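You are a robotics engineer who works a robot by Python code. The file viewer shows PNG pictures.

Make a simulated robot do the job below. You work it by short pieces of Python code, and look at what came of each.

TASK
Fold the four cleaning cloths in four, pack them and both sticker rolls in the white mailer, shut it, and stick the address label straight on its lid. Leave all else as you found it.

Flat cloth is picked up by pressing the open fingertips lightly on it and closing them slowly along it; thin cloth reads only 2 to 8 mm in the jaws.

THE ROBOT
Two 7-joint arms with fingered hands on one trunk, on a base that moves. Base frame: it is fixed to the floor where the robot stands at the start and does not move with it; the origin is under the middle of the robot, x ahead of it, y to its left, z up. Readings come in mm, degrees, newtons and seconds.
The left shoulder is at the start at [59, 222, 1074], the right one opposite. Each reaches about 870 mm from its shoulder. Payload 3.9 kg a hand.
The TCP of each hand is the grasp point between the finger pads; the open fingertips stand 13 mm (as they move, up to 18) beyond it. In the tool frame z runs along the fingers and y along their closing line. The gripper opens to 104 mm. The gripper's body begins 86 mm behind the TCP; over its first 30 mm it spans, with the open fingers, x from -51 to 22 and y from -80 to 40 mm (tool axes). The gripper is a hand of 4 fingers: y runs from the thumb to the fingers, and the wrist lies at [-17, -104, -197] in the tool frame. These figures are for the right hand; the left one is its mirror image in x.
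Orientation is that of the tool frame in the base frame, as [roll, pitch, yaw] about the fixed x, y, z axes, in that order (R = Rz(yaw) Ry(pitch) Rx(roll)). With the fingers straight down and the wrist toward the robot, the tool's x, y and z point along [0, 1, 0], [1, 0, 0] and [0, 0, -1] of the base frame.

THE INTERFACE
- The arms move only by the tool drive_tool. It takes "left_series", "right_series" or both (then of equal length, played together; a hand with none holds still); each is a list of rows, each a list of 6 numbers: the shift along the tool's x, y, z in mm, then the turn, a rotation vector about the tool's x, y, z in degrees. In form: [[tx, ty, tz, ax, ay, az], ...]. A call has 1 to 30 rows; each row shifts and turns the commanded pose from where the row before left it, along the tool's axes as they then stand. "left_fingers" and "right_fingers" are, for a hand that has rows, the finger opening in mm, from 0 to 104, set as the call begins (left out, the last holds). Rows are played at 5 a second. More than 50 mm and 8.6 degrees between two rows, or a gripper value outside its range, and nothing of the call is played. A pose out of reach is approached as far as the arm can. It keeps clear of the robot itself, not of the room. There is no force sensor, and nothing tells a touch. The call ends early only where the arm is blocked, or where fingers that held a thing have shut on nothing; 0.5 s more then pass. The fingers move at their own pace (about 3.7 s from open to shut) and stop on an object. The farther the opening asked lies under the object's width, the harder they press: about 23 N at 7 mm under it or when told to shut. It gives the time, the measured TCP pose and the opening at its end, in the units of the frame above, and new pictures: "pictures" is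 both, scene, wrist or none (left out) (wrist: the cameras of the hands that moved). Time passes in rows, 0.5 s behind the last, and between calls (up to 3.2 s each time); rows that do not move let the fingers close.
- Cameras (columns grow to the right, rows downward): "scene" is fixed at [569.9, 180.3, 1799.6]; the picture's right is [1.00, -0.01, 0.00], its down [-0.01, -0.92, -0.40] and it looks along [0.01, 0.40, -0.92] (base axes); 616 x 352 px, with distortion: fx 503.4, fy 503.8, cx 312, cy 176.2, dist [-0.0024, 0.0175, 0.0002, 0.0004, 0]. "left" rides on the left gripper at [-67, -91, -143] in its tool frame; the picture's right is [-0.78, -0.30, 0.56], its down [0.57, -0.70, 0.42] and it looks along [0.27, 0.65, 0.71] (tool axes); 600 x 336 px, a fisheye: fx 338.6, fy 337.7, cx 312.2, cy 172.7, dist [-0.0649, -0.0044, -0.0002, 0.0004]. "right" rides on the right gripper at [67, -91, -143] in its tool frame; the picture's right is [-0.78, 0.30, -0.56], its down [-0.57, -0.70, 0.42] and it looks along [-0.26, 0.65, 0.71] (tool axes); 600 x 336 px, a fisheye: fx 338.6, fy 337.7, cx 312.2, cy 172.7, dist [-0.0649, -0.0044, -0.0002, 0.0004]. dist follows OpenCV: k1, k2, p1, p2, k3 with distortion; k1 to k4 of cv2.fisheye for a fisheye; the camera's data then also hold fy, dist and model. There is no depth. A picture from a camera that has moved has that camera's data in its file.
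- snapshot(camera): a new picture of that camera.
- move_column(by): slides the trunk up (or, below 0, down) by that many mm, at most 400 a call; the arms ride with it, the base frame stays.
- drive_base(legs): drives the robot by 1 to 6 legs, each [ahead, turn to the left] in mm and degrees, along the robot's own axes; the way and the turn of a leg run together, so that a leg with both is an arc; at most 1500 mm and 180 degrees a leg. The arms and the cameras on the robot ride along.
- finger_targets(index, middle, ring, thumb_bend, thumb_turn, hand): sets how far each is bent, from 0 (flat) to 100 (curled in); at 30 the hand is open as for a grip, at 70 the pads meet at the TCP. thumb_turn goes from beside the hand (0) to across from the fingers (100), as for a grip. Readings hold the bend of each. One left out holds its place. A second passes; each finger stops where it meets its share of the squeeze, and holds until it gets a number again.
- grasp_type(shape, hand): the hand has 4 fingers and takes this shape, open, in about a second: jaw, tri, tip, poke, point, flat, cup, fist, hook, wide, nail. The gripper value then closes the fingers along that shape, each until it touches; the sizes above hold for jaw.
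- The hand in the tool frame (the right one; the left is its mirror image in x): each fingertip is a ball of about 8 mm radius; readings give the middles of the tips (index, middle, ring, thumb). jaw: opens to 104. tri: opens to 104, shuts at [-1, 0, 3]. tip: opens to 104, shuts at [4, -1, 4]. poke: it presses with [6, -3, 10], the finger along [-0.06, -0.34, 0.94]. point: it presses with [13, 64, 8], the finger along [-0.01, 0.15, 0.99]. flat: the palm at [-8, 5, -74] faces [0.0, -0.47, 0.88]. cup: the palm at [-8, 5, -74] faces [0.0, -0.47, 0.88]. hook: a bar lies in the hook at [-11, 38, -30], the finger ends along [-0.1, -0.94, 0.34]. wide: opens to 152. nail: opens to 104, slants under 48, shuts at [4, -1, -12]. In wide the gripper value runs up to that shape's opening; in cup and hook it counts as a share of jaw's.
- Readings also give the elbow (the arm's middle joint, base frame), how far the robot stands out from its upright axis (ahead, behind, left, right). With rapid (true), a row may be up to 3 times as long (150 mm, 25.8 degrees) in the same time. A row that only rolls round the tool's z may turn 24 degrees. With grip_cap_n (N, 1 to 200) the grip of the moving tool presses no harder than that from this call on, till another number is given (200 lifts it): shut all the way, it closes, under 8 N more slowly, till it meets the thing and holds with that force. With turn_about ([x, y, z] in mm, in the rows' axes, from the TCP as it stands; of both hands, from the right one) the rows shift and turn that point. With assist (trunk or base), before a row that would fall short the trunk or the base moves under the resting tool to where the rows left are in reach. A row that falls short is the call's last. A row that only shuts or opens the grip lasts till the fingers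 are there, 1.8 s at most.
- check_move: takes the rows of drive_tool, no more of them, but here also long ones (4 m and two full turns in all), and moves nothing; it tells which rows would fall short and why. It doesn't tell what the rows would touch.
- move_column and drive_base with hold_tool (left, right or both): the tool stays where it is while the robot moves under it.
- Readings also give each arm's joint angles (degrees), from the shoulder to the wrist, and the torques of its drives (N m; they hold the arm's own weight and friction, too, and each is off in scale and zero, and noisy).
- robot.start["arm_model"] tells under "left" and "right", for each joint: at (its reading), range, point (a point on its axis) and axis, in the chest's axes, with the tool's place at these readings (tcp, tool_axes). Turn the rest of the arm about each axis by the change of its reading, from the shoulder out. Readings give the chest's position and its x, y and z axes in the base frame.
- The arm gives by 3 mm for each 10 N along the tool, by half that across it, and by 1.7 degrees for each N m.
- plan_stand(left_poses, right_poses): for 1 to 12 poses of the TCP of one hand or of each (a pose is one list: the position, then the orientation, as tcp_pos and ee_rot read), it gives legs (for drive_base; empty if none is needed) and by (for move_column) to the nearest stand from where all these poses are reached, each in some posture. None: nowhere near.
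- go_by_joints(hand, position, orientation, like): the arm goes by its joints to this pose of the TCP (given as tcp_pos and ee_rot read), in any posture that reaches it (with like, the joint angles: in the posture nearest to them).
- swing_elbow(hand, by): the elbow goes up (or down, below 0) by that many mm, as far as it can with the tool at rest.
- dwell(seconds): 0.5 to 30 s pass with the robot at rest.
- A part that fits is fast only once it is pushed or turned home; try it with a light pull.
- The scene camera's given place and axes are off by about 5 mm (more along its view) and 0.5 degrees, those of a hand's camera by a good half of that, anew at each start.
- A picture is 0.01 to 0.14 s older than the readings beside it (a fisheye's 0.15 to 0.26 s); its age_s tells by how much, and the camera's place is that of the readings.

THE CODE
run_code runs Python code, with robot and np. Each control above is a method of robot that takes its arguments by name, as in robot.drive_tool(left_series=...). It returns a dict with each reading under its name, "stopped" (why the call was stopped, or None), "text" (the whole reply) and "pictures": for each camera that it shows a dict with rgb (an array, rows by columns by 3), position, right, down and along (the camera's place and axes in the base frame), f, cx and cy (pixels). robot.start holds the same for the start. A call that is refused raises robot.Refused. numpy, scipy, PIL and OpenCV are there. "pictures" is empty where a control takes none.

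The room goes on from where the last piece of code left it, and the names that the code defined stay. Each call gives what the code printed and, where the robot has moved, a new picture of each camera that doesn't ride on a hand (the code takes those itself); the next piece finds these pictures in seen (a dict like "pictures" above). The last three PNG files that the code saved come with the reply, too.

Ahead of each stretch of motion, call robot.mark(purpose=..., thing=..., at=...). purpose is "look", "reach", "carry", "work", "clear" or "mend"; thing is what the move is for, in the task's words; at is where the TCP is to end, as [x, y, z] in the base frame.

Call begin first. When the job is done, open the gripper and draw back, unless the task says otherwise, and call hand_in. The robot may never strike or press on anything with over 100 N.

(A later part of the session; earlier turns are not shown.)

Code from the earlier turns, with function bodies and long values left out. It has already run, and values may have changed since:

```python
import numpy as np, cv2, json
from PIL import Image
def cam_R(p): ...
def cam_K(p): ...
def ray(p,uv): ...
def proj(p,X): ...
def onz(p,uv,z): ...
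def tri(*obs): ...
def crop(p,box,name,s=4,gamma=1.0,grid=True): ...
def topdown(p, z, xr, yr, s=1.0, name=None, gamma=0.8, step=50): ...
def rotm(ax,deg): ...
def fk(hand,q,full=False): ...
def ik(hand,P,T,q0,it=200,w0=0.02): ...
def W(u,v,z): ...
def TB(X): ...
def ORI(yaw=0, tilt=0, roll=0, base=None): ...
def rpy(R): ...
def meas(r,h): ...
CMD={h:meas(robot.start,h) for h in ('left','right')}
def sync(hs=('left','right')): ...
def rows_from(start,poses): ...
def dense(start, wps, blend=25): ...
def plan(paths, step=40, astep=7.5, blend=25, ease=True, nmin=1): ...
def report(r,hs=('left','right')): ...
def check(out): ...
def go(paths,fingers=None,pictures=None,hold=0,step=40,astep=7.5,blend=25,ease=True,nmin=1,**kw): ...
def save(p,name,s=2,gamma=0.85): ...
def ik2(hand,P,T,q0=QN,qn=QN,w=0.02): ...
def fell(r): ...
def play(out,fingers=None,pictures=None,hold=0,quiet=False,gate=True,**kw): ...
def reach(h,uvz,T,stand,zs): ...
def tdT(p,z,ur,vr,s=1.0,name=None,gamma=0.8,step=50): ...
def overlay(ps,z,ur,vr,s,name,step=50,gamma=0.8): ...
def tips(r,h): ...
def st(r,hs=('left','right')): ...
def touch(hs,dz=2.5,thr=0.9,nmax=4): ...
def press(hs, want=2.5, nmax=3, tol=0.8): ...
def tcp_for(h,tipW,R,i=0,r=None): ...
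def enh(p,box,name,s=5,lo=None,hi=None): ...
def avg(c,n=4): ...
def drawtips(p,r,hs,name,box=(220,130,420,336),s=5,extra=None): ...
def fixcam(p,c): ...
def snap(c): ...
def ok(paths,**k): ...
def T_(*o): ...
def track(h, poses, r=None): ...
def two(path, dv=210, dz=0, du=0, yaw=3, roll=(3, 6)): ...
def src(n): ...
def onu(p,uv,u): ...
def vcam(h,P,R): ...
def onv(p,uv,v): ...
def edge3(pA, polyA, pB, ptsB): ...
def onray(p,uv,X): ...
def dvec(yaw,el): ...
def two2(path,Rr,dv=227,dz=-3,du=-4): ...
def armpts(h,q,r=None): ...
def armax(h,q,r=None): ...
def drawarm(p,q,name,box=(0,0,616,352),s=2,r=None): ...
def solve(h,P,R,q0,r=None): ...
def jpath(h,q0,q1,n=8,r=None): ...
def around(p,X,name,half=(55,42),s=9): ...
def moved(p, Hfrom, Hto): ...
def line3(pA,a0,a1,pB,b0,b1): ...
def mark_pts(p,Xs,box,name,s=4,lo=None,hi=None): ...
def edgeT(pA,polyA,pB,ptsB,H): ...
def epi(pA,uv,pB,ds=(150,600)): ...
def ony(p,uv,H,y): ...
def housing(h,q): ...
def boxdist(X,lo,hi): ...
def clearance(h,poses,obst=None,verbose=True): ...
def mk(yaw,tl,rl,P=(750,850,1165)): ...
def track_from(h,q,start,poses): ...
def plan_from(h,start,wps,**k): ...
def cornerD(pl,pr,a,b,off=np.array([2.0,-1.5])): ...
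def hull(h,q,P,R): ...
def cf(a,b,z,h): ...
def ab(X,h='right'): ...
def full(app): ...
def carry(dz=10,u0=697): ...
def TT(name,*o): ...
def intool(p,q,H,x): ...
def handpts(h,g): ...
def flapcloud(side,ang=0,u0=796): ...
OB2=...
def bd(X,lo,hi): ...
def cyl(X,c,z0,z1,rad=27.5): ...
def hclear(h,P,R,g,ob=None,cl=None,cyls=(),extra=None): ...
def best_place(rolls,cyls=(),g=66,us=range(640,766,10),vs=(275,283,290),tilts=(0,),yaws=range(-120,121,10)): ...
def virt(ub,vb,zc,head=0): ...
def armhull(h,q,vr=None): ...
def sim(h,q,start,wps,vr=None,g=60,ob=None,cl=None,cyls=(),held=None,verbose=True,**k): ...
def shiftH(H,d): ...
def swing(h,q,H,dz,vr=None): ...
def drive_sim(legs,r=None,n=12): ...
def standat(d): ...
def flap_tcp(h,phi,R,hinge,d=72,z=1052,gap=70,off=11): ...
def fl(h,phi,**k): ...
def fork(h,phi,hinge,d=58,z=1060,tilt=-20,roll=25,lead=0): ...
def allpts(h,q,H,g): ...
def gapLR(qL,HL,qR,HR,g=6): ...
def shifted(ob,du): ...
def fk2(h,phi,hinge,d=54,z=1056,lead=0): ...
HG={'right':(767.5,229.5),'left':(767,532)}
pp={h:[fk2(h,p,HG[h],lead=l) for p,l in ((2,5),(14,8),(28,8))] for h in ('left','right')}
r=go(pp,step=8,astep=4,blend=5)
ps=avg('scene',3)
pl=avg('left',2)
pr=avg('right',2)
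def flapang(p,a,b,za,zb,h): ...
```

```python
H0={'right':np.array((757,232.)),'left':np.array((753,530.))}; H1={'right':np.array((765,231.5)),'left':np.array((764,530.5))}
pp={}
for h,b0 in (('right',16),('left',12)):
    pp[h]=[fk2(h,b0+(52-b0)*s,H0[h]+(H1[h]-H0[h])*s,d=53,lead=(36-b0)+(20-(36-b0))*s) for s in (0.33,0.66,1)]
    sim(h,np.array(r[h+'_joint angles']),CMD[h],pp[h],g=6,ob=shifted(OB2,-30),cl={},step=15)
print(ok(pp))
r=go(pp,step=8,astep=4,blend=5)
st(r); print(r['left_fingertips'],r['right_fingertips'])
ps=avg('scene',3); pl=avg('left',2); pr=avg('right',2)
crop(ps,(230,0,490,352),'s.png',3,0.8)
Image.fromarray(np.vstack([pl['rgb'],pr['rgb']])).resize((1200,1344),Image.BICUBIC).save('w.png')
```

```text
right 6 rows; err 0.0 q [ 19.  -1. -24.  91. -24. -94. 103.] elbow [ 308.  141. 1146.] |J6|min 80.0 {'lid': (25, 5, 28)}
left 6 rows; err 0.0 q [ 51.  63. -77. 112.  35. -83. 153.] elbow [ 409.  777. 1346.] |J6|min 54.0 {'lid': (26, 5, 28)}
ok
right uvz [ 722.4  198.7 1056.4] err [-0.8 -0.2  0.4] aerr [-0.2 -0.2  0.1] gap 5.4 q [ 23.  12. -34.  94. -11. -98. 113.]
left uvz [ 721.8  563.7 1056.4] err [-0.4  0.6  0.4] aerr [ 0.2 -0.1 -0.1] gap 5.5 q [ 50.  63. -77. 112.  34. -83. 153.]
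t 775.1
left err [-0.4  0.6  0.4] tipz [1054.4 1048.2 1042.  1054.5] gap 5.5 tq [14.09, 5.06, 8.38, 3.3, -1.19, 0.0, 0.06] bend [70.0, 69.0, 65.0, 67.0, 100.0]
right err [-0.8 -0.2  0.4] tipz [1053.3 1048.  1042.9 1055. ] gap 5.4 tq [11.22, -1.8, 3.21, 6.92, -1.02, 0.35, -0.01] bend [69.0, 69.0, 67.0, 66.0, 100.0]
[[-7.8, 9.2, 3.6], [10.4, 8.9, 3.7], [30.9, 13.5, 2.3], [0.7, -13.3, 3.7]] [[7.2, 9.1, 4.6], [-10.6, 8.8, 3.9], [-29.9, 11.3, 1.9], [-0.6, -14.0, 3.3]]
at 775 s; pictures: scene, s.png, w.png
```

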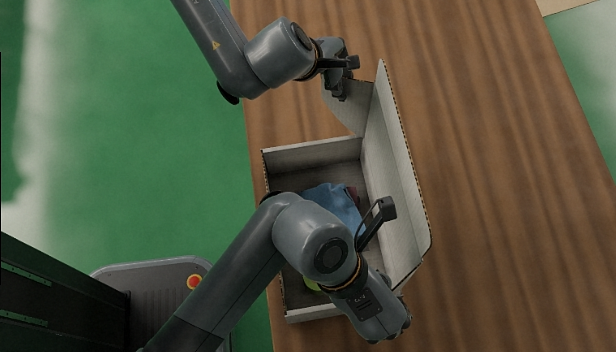

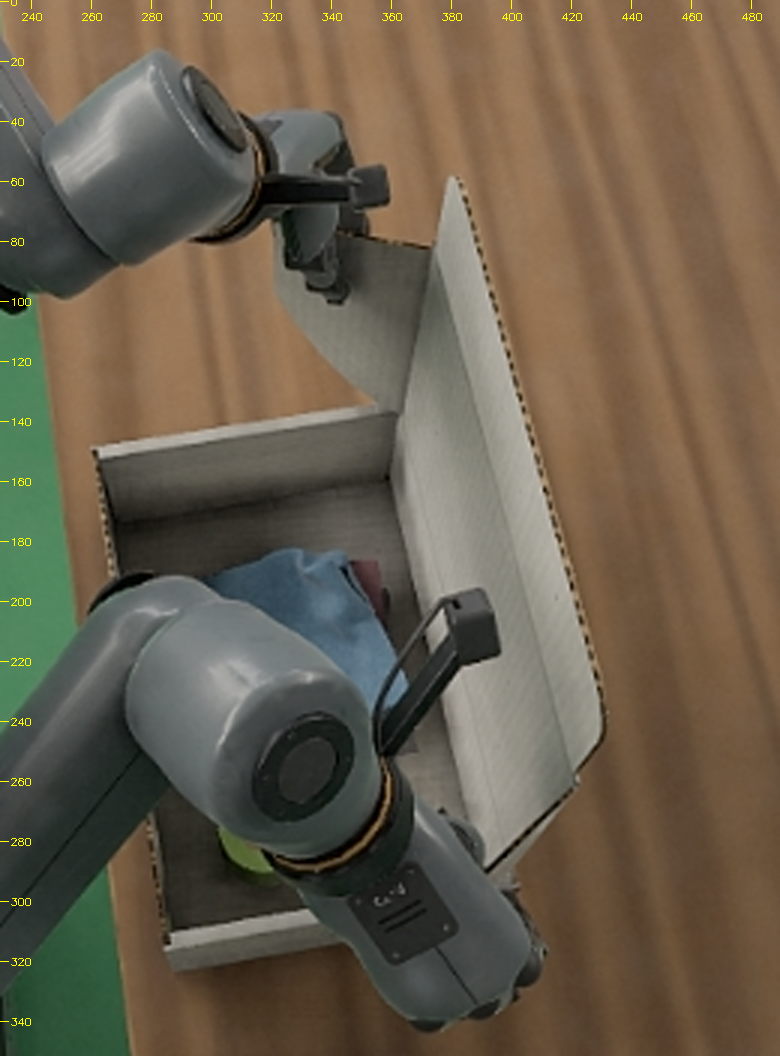

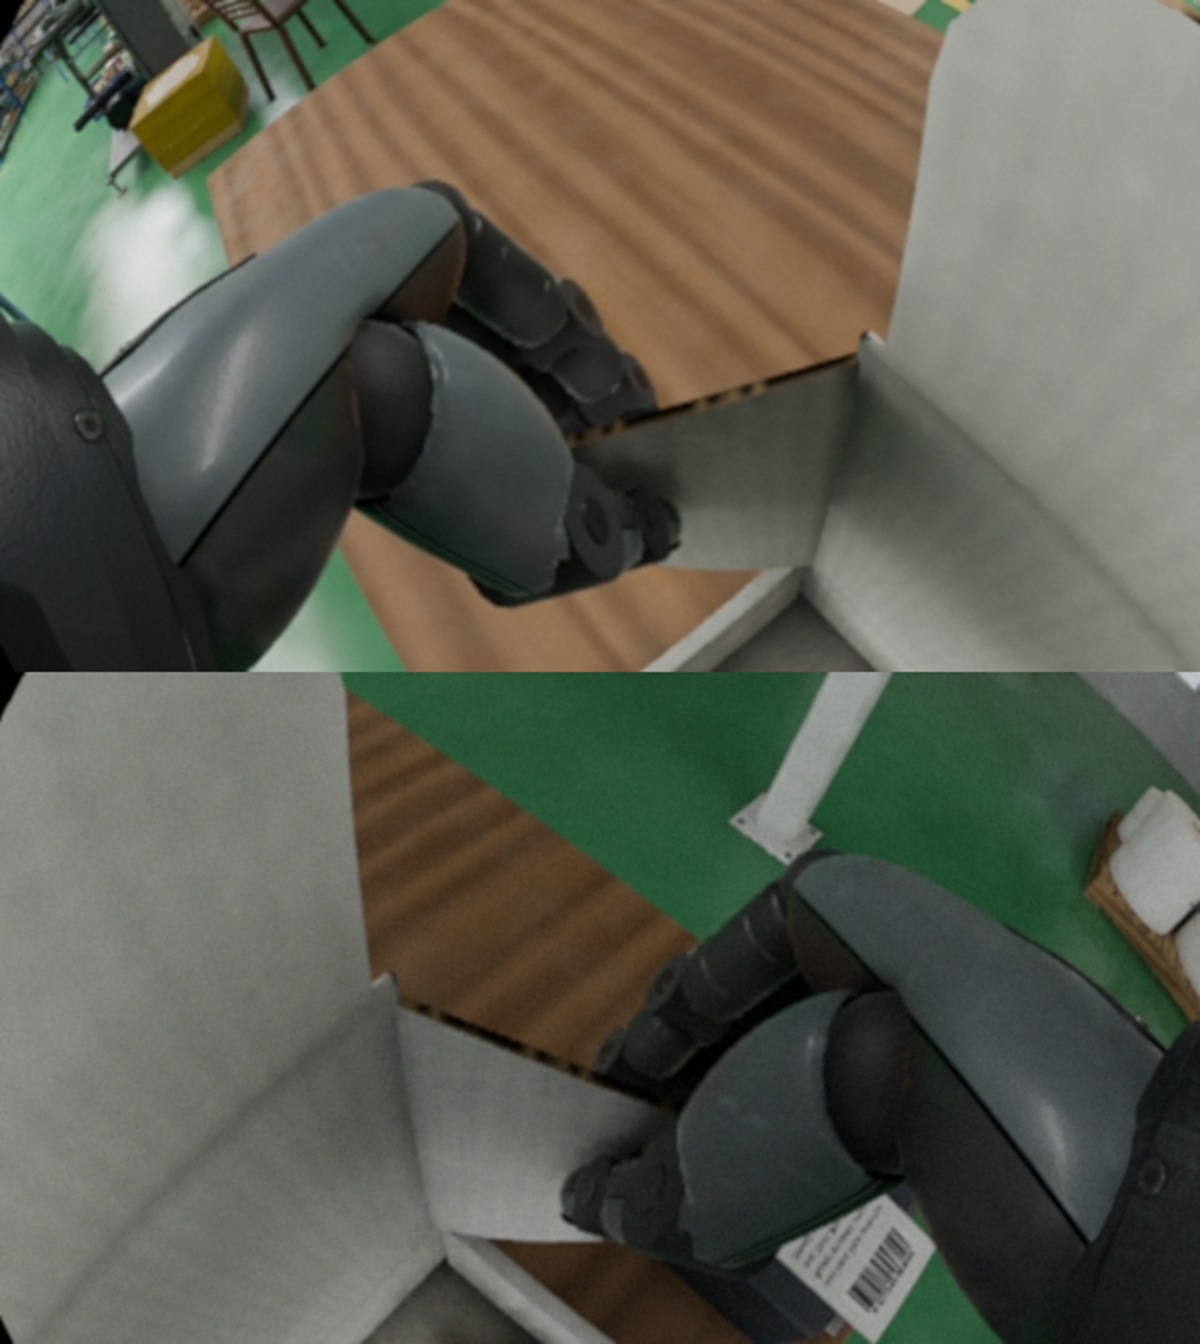

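```python
flapang(pr,(200,168),(335,217),1128,1106,'right')
flapang(pl,(429,179),(288,222),1126,1103,'left')
print('R foot',TB(onz(pr,(223,282),930)).round(1),'L foot',TB(onz(pl,(405,283),928)).round(1))
H2_={'right':np.array((765,231.5)),'left':np.array((764,530.5))}
def fk3(h,b,yaw,tilt=-8): 
    return fork(h,b,H2_[h],d=54,z=1056,tilt=tilt,roll=20,lead=yaw-b)
pp={h:[fk3(h,66,77,-10),fk3(h,82,78,-12),fk3(h,101,78,-14)] for h in ('left','right')}
res={h:sim(h,np.array(r[h+'_joint angles']),CMD[h],pp[h],g=12,ob=shifted(OB2,-30),cl={},step=15) for h in pp}
print(gapLR(res['left'][0],res['left'][1],res['right'][0],res['right'][1])); print(ok(pp))
```

```text
right root [ 761.7  235.3 1128. ] pt [ 718.7  206.2 1106. ] phi 55.9 len 52
left root [ 758.7  524.6 1126. ] pt [ 715.2  557.5 1103. ] phi 53.0 len 55
R foot [[759.7 235.  930. ]] L foot [[760.4 526.8 928. ]]
left 5 rows; err 0.0 q [ 51.  58. -74. 112.  39. -87. 160.] elbow [ 420.  761. 1330.] |J6|min 85.0 {'lid': (27, 0, 28)}
right 5 rows; err 0.0 q [  24.    5.  -34.   92.  -11. -102.  120.] elbow [ 330.  118. 1156.] |J6|min 99.0 {'lid': (26, 0, 28)}
(34, 42, 30)
ok
at 775 s; pictures: scene
```

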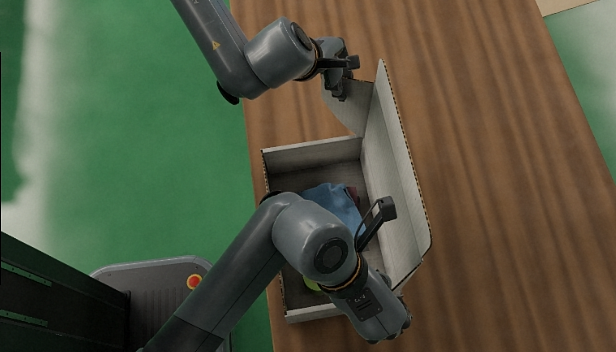

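```python
H2_={'right':np.array((764,233.)),'left':np.array((763,527.5))}
p1={h:[fk3(h,64,77,-10),fk3(h,82,78,-12)] for h in ('left','right')}
p2={h:[fk3(h,100,77,-15)] for h in ('left','right')}
r=go(p1,step=7,astep=4,blend=5,ease=False)
r=go(p2,fingers={'left':13,'right':13},step=6,astep=4,hold=1)
st(r); print(r['left_fingertips'],r['right_fingertips'])
ps=avg('scene',3); pl=avg('left',2); pr=avg('right',2)
crop(ps,(230,0,490,352),'s.png',3,0.8)
Image.fromarray(np.vstack([pl['rgb'],pr['rgb']])).resize((1200,1344),Image.BICUBIC).save('w.png')
```

```text
left uvz [ 709.   535.4 1055.8] err [-0.5  0.4 -0.2] aerr [-0.1 -0.   0.1] gap 6.2 q [ 50.  60. -74. 113.  38. -88. 160.]
right uvz [ 710.3  225.  1055.7] err [-0.3 -0.5 -0.3] aerr [-0.4 -0.3 -0.1] gap 5.4 q [  25.   12.  -39.   94.   -6. -103.  124.]
t 776.5
left uvz [ 709.5  518.7 1056.3] err [-0.4  0.6  0.3] aerr [ 0.   0.1 -0.3] gap 12.3 q [ 51.  59. -74. 113.  40. -85. 159.]
right uvz [ 710.8  242.5 1056.1] err [-0.1  0.1  0.1] aerr [ 0.  -0.1 -0. ] gap 13.8 q [  27.   14.  -40.   95.   -0. -102.  127.]
t 778.1
left err [-0.4  0.6  0.3] tipz [1051.5 1045.8 1042.9 1056.8] gap 12.3 tq [13.29, 3.61, 7.98, 4.69, -0.99, 0.5, -0.11] bend [64.0, 65.0, 65.0, 65.0, 100.0]
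right err [-0.1  0.1  0.1] tipz [1051.1 1045.6 1041.4 1057.7] gap 13.8 tq [11.63, -2.55, 3.45, 7.35, -0.74, 0.7, -0.13] bend [64.0, 66.0, 65.0, 65.0, 100.0]
[[-7.5, 15.1, 3.7], [10.6, 14.4, 3.6], [31.2, 13.8, -0.5], [0.6, -14.2, 3.3]] [[7.7, 16.1, 3.7], [-11.6, 14.4, 3.2], [-31.8, 14.9, 0.3], [0.0, -14.9, 2.5]]
at 778 s; pictures: scene, s.png, w.png
```

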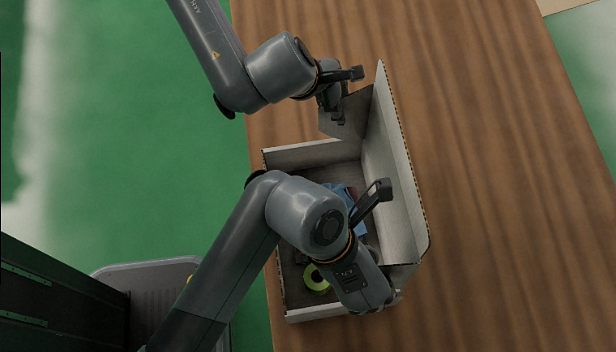

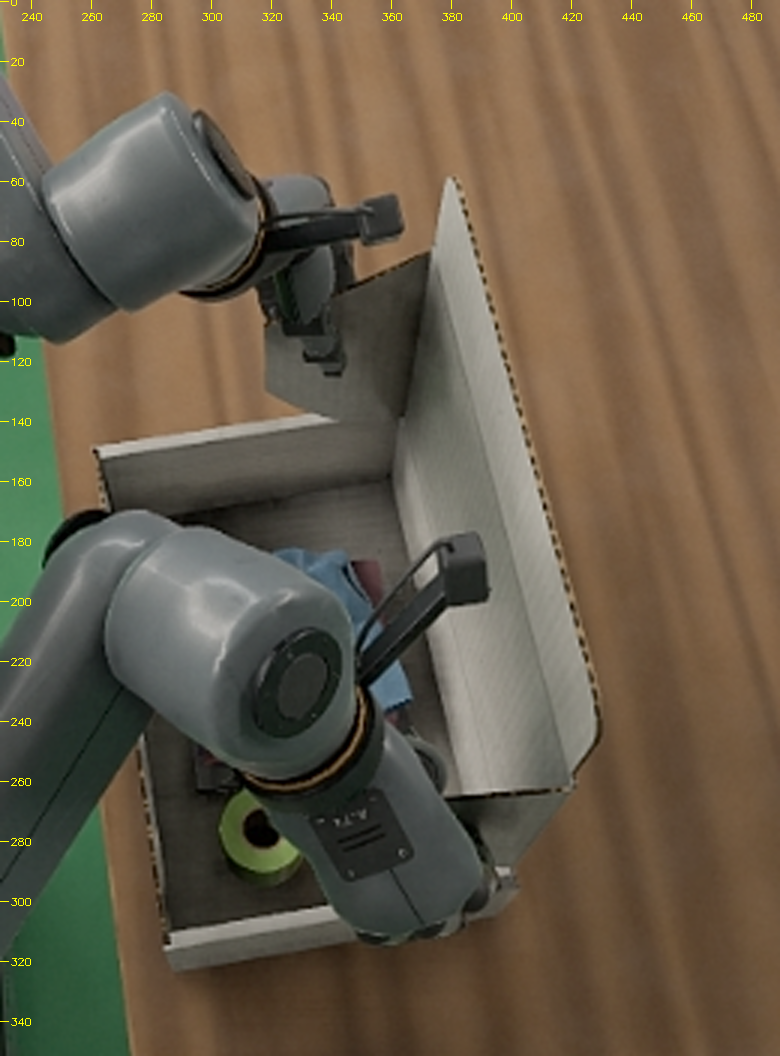

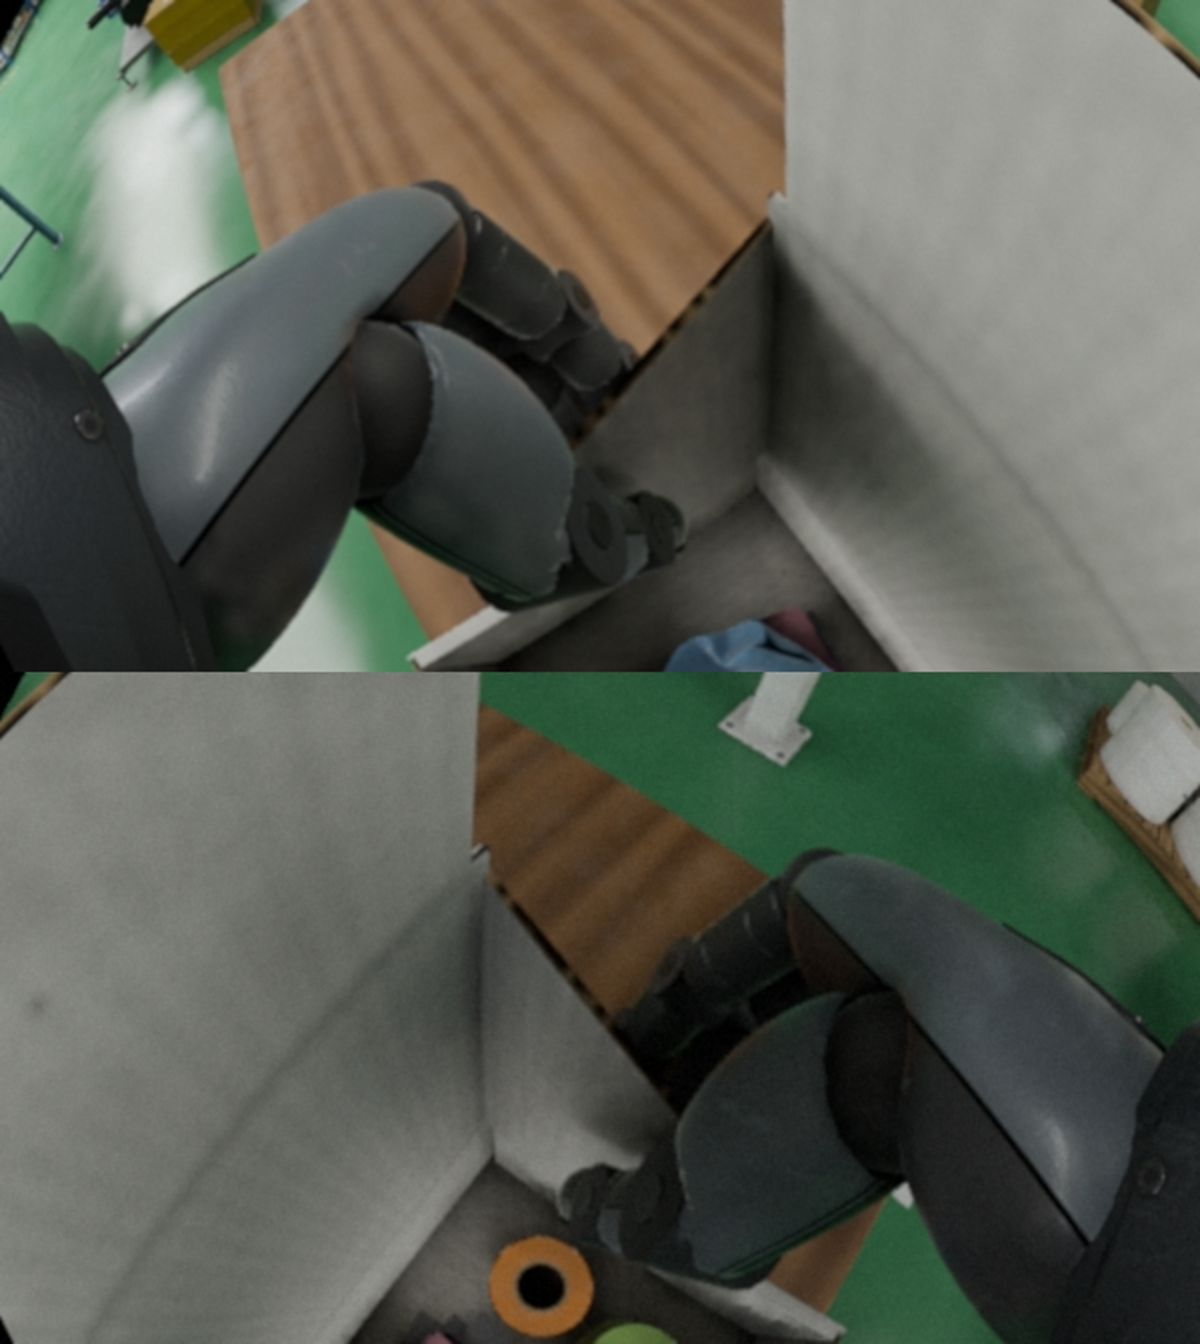

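```python
flapang(pr,(246,103),(337,218),1128,1106,'right')
flapang(pl,(385,111),(289,219),1126,1104,'left')
print('R foot',TB(onz(pr,(247,243),930)).round(1),'L foot',TB(onz(pl,(380,228),928)).round(1))
flapang(ps,(418,263),(378,265.5),1128,1111,'right')
flapang(ps,(372,83.5),(317.5,107.5),1128,1095,'left')
print('box scene',[TB(onz(ps,q,926)).round().tolist() for q in [(260.5,149),(284.5,315)]])
```

```text
right root [ 759.8  235.7 1128. ] pt [ 707.8  243.7 1106. ] phi 98.8 len 53
left root [ 758.3  522.8 1126. ] pt [ 705.7  518.5 1104. ] phi 94.7 len 53
R foot [[751.9 247.9 930. ]] L foot [[760.4 525.1 928. ]]
right root [ 758.6  234.  1128. ] pt [ 707.3  243.  1111. ] phi 100.0 len 52
left root [ 757.2  526.2 1128. ] pt [ 668.4  516.4 1095. ] phi 96.3 len 89
box scene [[[563.0, 544.0, 926.0]], [[565.0, 226.0, 926.0]]]
at 778 s; pictures: none, as the robot has not moved
```

```python
p3={'right':[fk3('right',107,77,-18)],'left':[fk3('left',111,77,-18)]}
res={h:sim(h,np.array(r[h+'_joint angles']),CMD[h],p3[h],g=30,ob=shifted(OB2,-30),cl={},step=15,verbose=False) for h in p3}
print(gapLR(res['left'][0],res['left'][1],res['right'][0],res['right'][1])); print(ok(p3))
r=go(p3,step=5,astep=3)
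pl=avg('left',2); pr=avg('right',2); ps=avg('scene',2); ps_load=ps
r=play({h:[CMD[h]] for h in ('left','right')},fingers={'left':46,'right':46},hold=3,gate=False)
ps=avg('scene',3); pl=avg('left',2); pr=avg('right',2)
a=crop(ps_load,(290,50,440,320),'s.png',4,0.8); b=crop(ps,(290,50,440,320),'s.png',4,0.8); Image.fromarray(np.hstack([a,b])).save('s.png')
Image.fromarray(np.vstack([pl['rgb'],pr['rgb']])).resize((1200,1344),Image.BICUBIC).save('w.png')
```

```text
(46, 42, 30)
ok
right uvz [ 712.1  247.5 1055.6] err [-0.3 -1.3 -0.4] aerr [-0.2 -0.1 -0.2] gap 14.6 q [  27.   13.  -39.   95.    1. -102.  127.]
left uvz [ 711.5  509.5 1056.7] err [-1.1  1.4  0.7] aerr [ 0.1 -0.   0.1] gap 12.3 q [ 51.  59. -73. 112.  42. -84. 159.]
t 779.4
left uvz [ 711.9  509.  1056.2] err [-0.6  0.8  0.2] aerr [-0. -0. -0.] gap 45.9 q [ 51.  59. -73. 112.  42. -84. 159.]
right uvz [ 712.5  247.9 1055.7] err [ 0.1 -0.9 -0.3] aerr [-0.2 -0.1 -0.1] gap 46.2 q [  27.   13.  -39.   95.    1. -102.  127.]
t 781.3
at 781 s; pictures: scene, s.png, w.png
```

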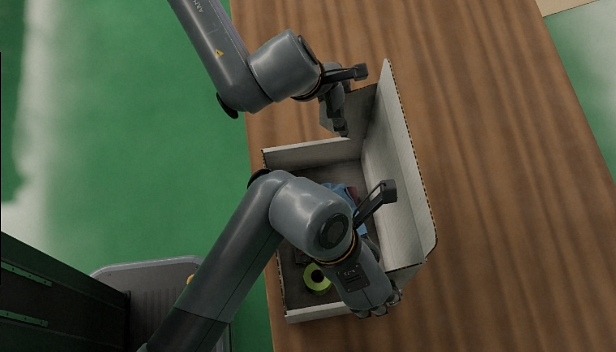

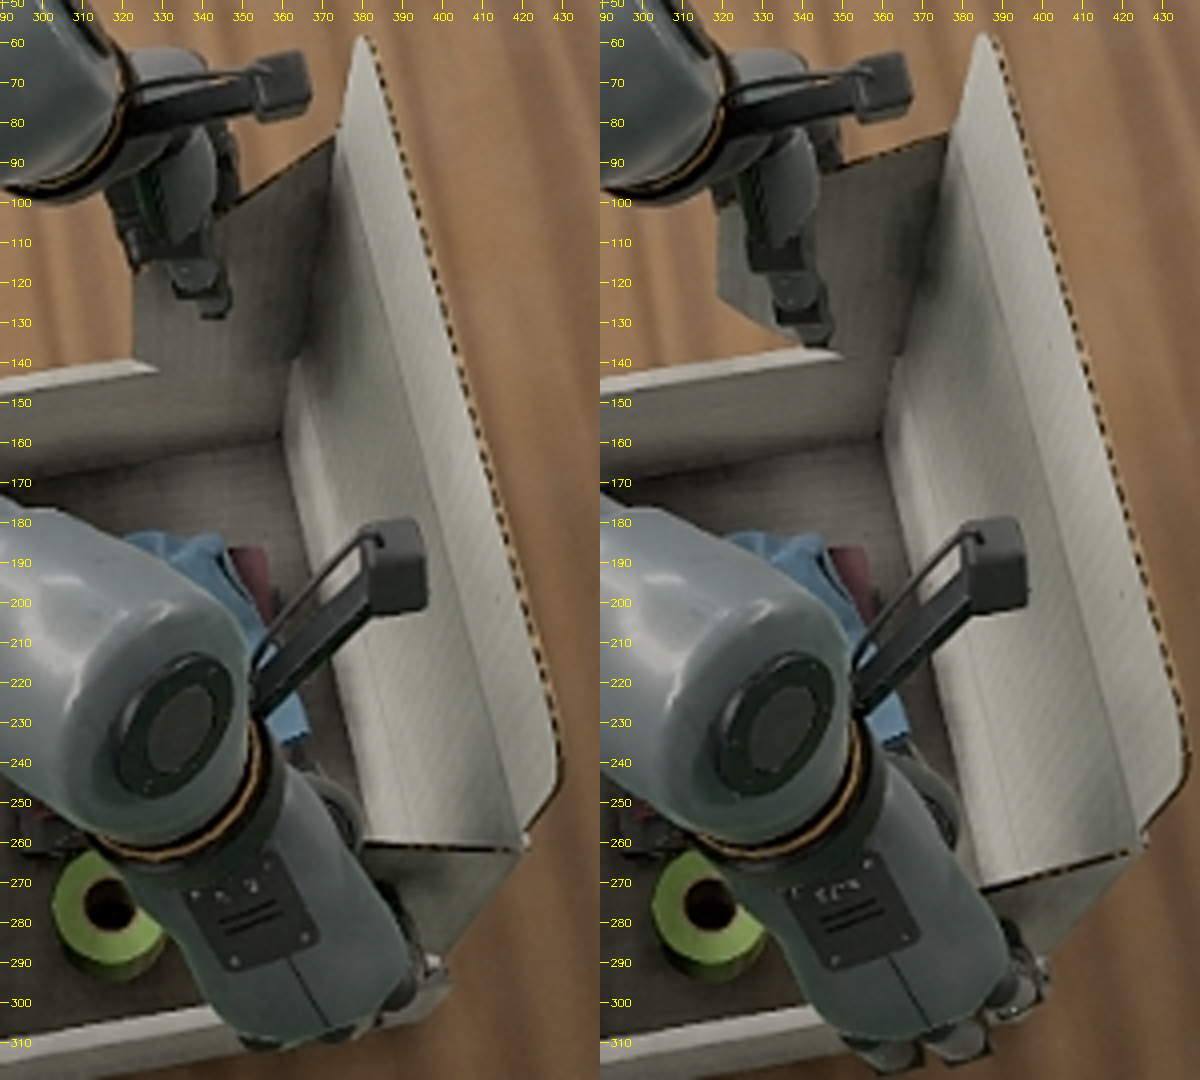

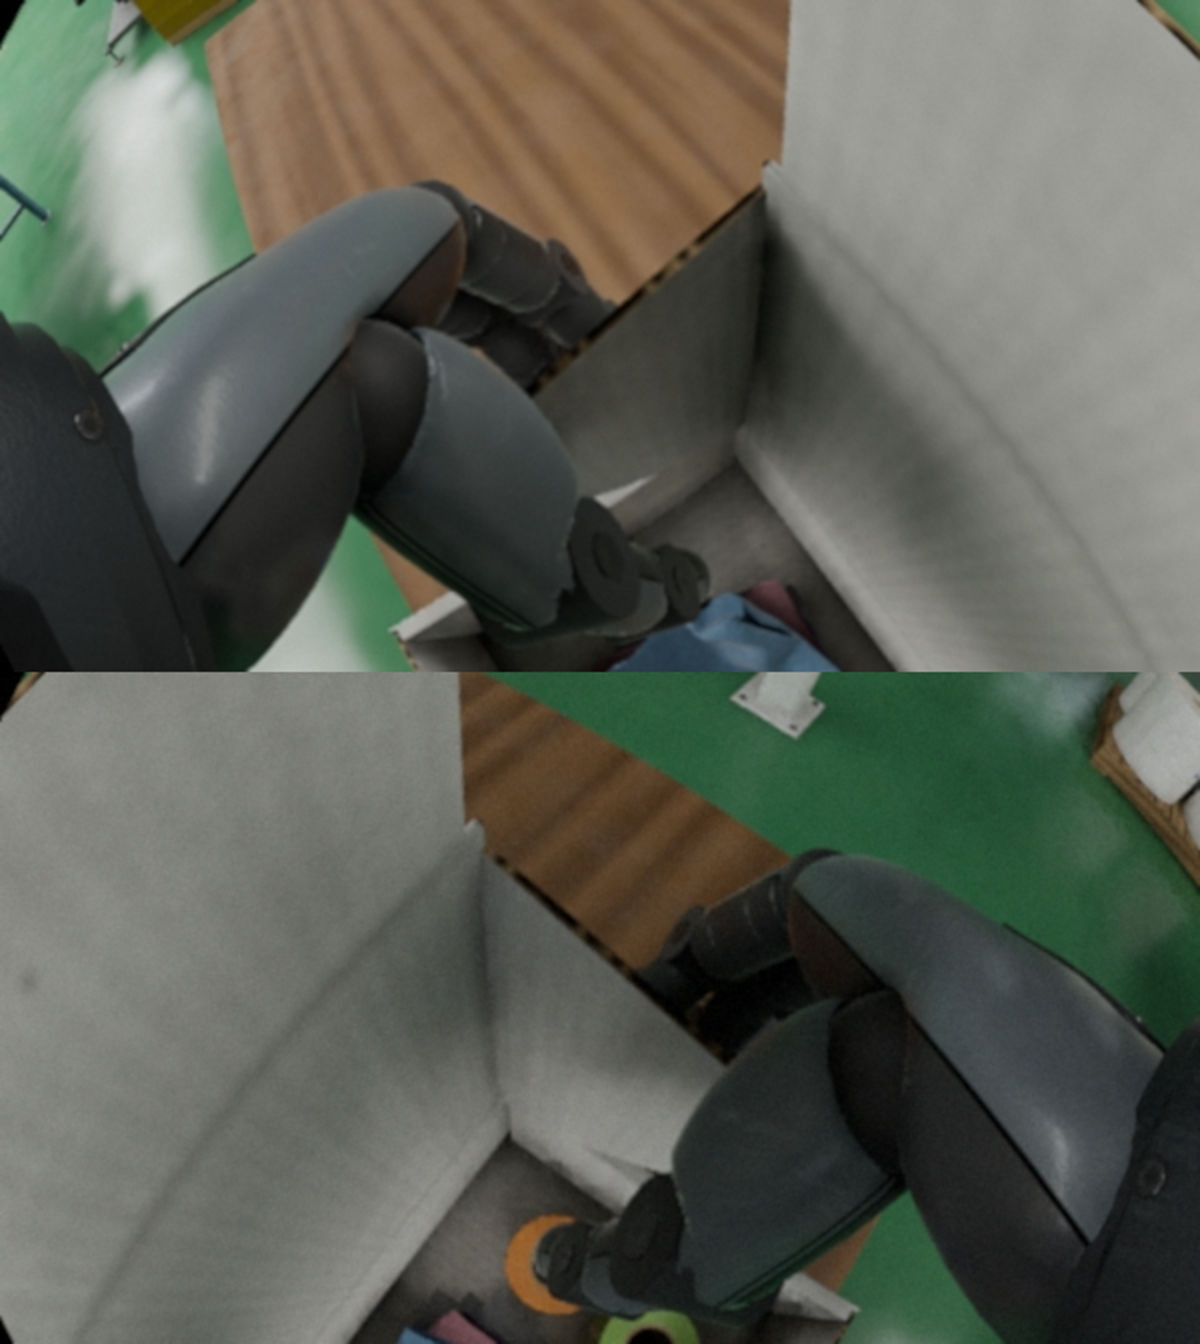

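```python
print('load'); flapang(ps_load,(418.5,262),(380,260.5),1128,1111,'right'); flapang(ps_load,(372.5,83.5),(322.5,116),1128,1095,'left')
print('open'); flapang(ps,(422,262.5),(384,271.5),1128,1111,'right'); flapang(ps,(375.5,82.5),(318.5,100),1128,1095,'left')
flapang(pr,(243,90),(361,194),1128,1106,'right')
flapang(pl,(381,92),(268,194),1126,1104,'left')
print('tips R',tips(r,'right').round(1).tolist()); print('tips L',tips(r,'left').round(1).tolist())
```

```text
load
right root [ 759.6  235.2 1128. ] pt [ 711.5  249.5 1111. ] phi 106.5 len 50
left root [ 758.  526. 1128.] pt [ 673.7  499.5 1095. ] phi 107.5 len 88
open
right root [ 764.1  233.8 1128. ] pt [ 713.7  233.5 1111. ] phi 89.7 len 50
left root [ 763.   527.1 1128. ] pt [ 672.4  530.2 1095. ] phi 88.1 len 91
right root [ 766.6  234.7 1128. ] pt [ 707.6  232.6 1106. ] phi 87.9 len 59
left root [ 765.5  523.5 1126. ] pt [ 707.5  525.1 1104. ] phi 88.4 len 58
tips R [[728.5, 222.0, 1046.5], [709.0, 219.8, 1039.5], [689.2, 215.6, 1035.9], [705.7, 278.7, 1062.8]]
tips L [[729.7, 534.9, 1045.9], [709.5, 537.0, 1039.8], [688.6, 541.3, 1036.1], [705.9, 478.9, 1063.3]]
at 781 s; pictures: none, as the robot has not moved
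```

```python
r=play({h:[CMD[h]] for h in ('left','right')},fingers={'left':66,'right':66},hold=2,gate=False)
ps2=avg('scene',3); pl=avg('left',2); pr=avg('right',2)
a=crop(ps,(290,50,440,320),'s.png',4,0.8); b=crop(ps2,(290,50,440,320),'s.png',4,0.8); Image.fromarray(np.hstack([a,b])).save('s.png')
Image.fromarray(np.vstack([pl['rgb'],pr['rgb']])).resize((1200,1344),Image.BICUBIC).save('w.png')
```

```text
left uvz [ 712.   508.5 1056. ] err [-0.6  0.4  0. ] aerr [-0.  -0.  -0.1] gap 66.7 q [ 51.  59. -73. 112.  42. -84. 159.]
right uvz [ 712.4  248.3 1056. ] err [ 0.1 -0.5  0. ] aerr [-0.1 -0.1 -0. ] gap 66.5 q [  27.   13.  -39.   95.    1. -102.  127.]
t 782.5
at 783 s; pictures: scene, s.png, w.png
```

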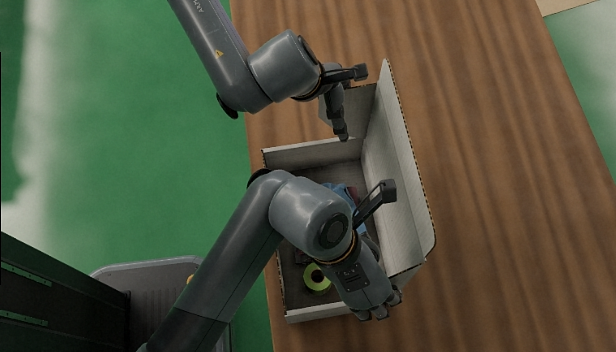

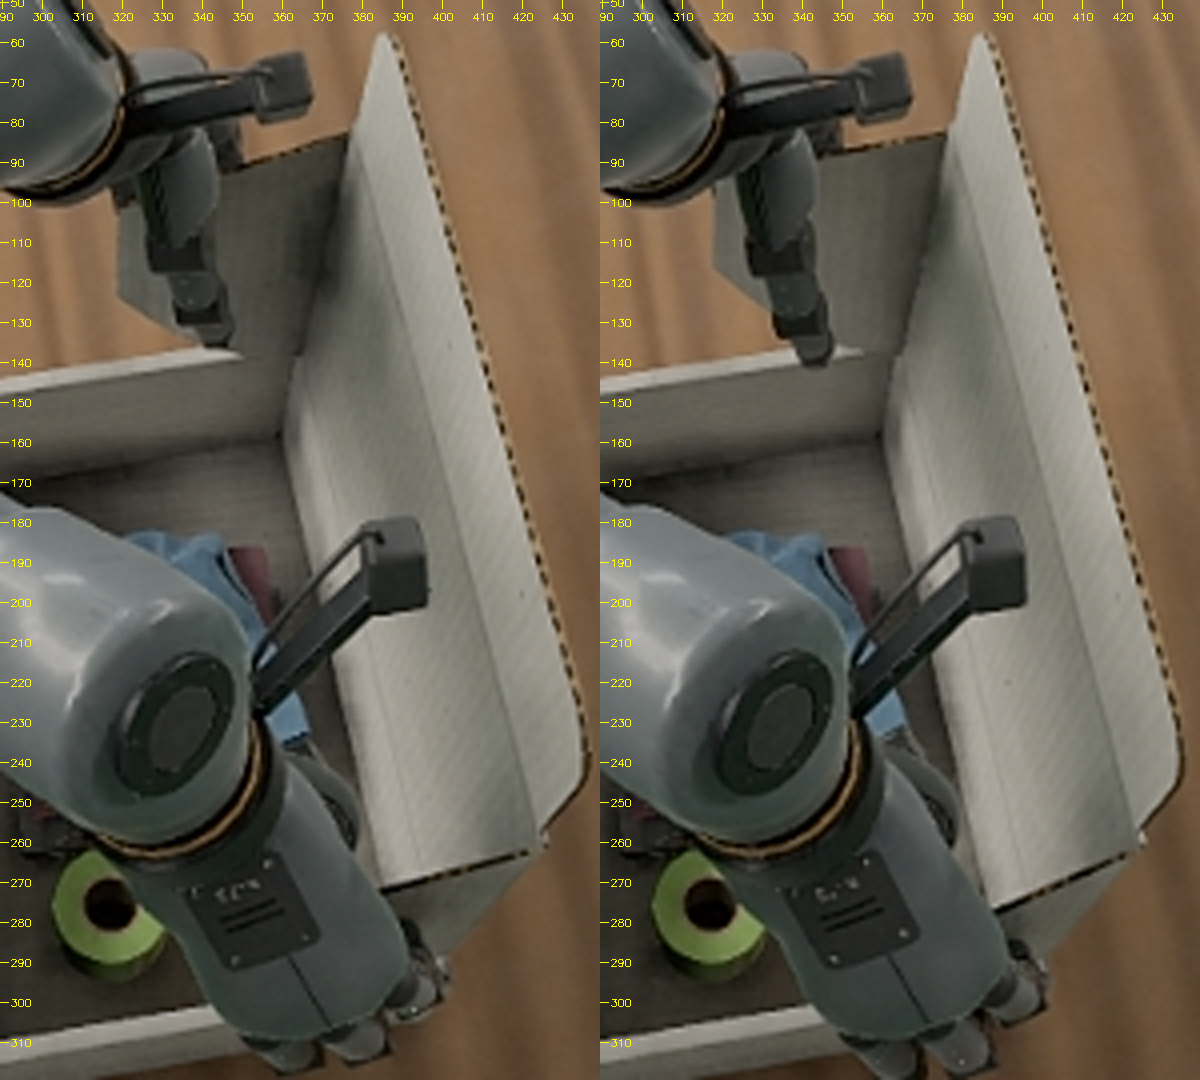

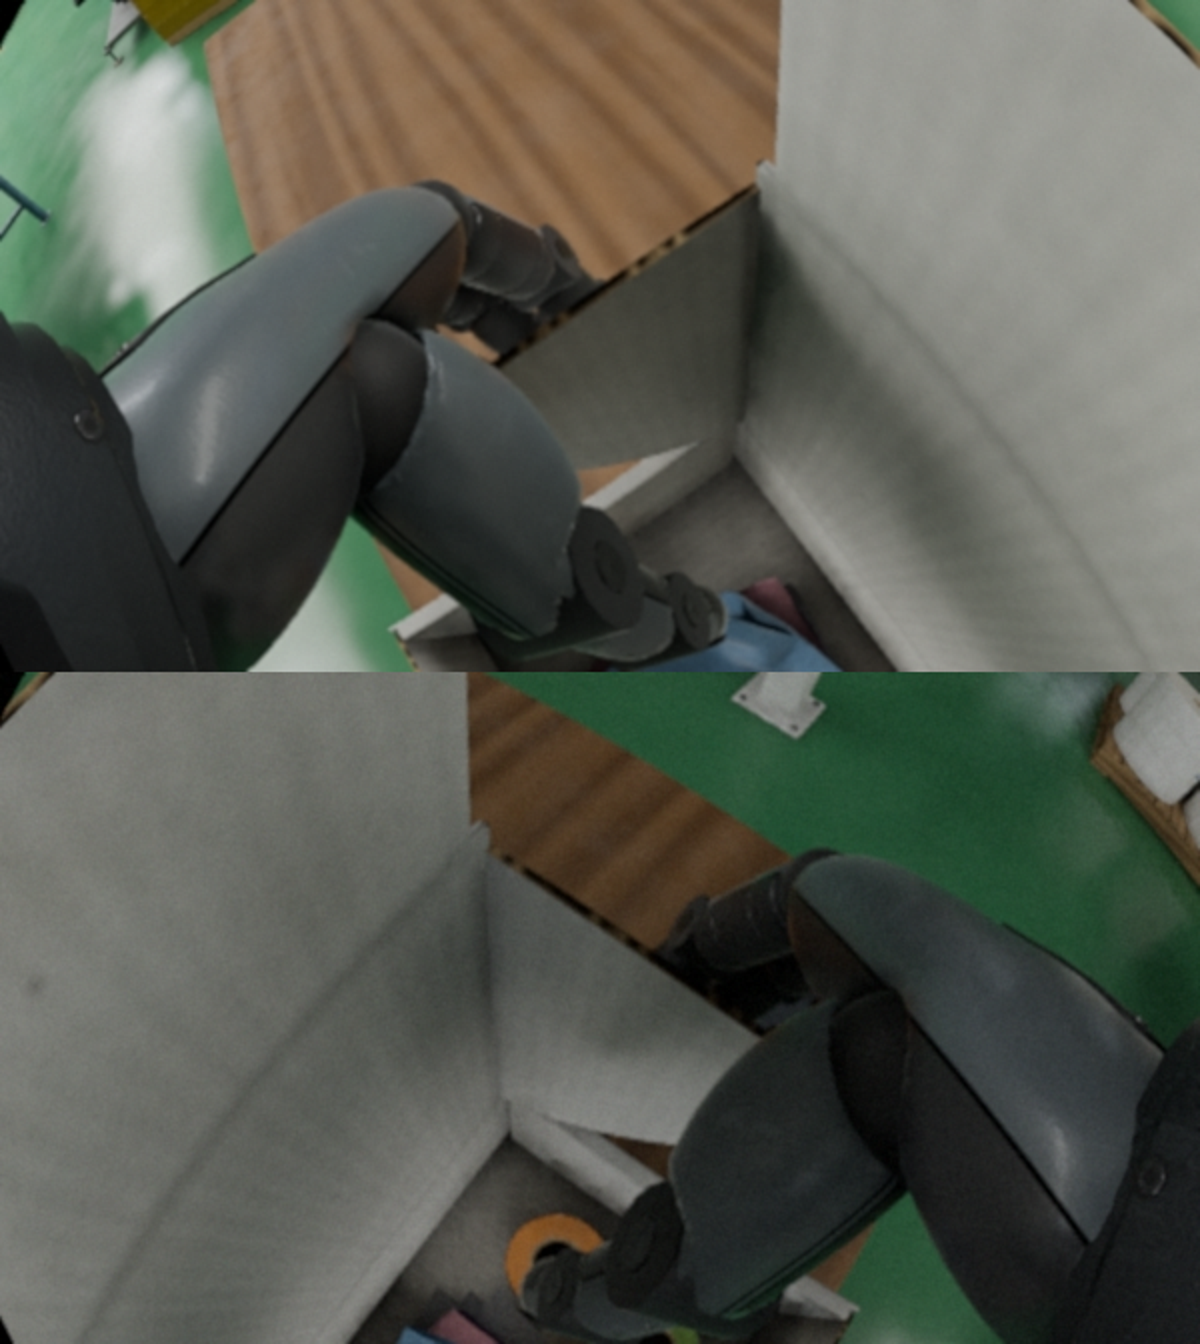

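```python
flapang(ps2,(421.5,262.5),(388,277),1128,1113,'right'); flapang(ps2,(375,82.5),(318,93.5),1128,1095,'left')
flapang(pr,(245,91),(380,181),1128,1104,'right')
flapang(pl,(378,93),(250,180),1126,1102,'left')
print('tips R',tips(r,'right').round(1).tolist()); print('tips L',tips(r,'left').round(1).tolist())
```

```text
right root [ 763.4  233.9 1128. ] pt [ 717.1  224.8 1113. ] phi 78.9 len 47
left root [ 762.3  527.2 1128. ] pt [ 673.6  542.6 1095. ] phi 80.2 len 90
right root [ 765.6  235.  1128. ] pt [ 703.4  221.9 1104. ] phi 78.1 len 64
left root [ 764.1  523.2 1126. ] pt [ 704.1  535.8 1102. ] phi 78.2 len 61
tips R [[731.9, 212.7, 1043.5], [712.0, 210.2, 1036.8], [690.3, 206.5, 1033.5], [704.1, 288.4, 1066.8]]
tips L [[731.7, 543.3, 1044.1], [712.2, 546.3, 1036.4], [690.2, 550.0, 1032.9], [704.5, 468.1, 1067.2]]
at 783 s; pictures: none, as the robot has not moved
```

```python
r=play({h:[CMD[h]] for h in ('left','right')},fingers={'left':100,'right':100},hold=3,gate=False)
ps3=avg('scene',3); pl=avg('left',2); pr=avg('right',2)
a=crop(ps2,(290,50,440,320),'s.png',4,0.8); b=crop(ps3,(290,50,440,320),'s.png',4,0.8); Image.fromarray(np.hstack([a,b])).save('s.png')
Image.fromarray(np.vstack([pl['rgb'],pr['rgb']])).resize((1200,1344),Image.BICUBIC).save('w.png')
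print('tips R',tips(r,'right').round(1).tolist()); print('tips L',tips(r,'left').round(1).tolist())
```

```text
left uvz [ 712.   508.7 1055.9] err [-0.6  0.6 -0.1] aerr [-0.  -0.  -0.1] gap 99.7 q [ 51.  59. -73. 112.  42. -84. 159.]
right uvz [ 712.5  248.3 1055.8] err [ 0.2 -0.5 -0.2] aerr [-0.1 -0.1 -0. ] gap 94.2 q [  27.   13.  -39.   95.    1. -102.  127.]
t 786.3
tips R [[736.3, 197.8, 1039.8], [715.9, 195.0, 1030.9], [692.3, 190.5, 1025.4], [699.9, 302.7, 1072.4]]
tips L [[736.4, 555.1, 1039.2], [716.2, 561.5, 1030.3], [691.9, 566.3, 1025.5], [699.4, 454.5, 1072.1]]
at 786 s; pictures: scene, s.png, w.png
```

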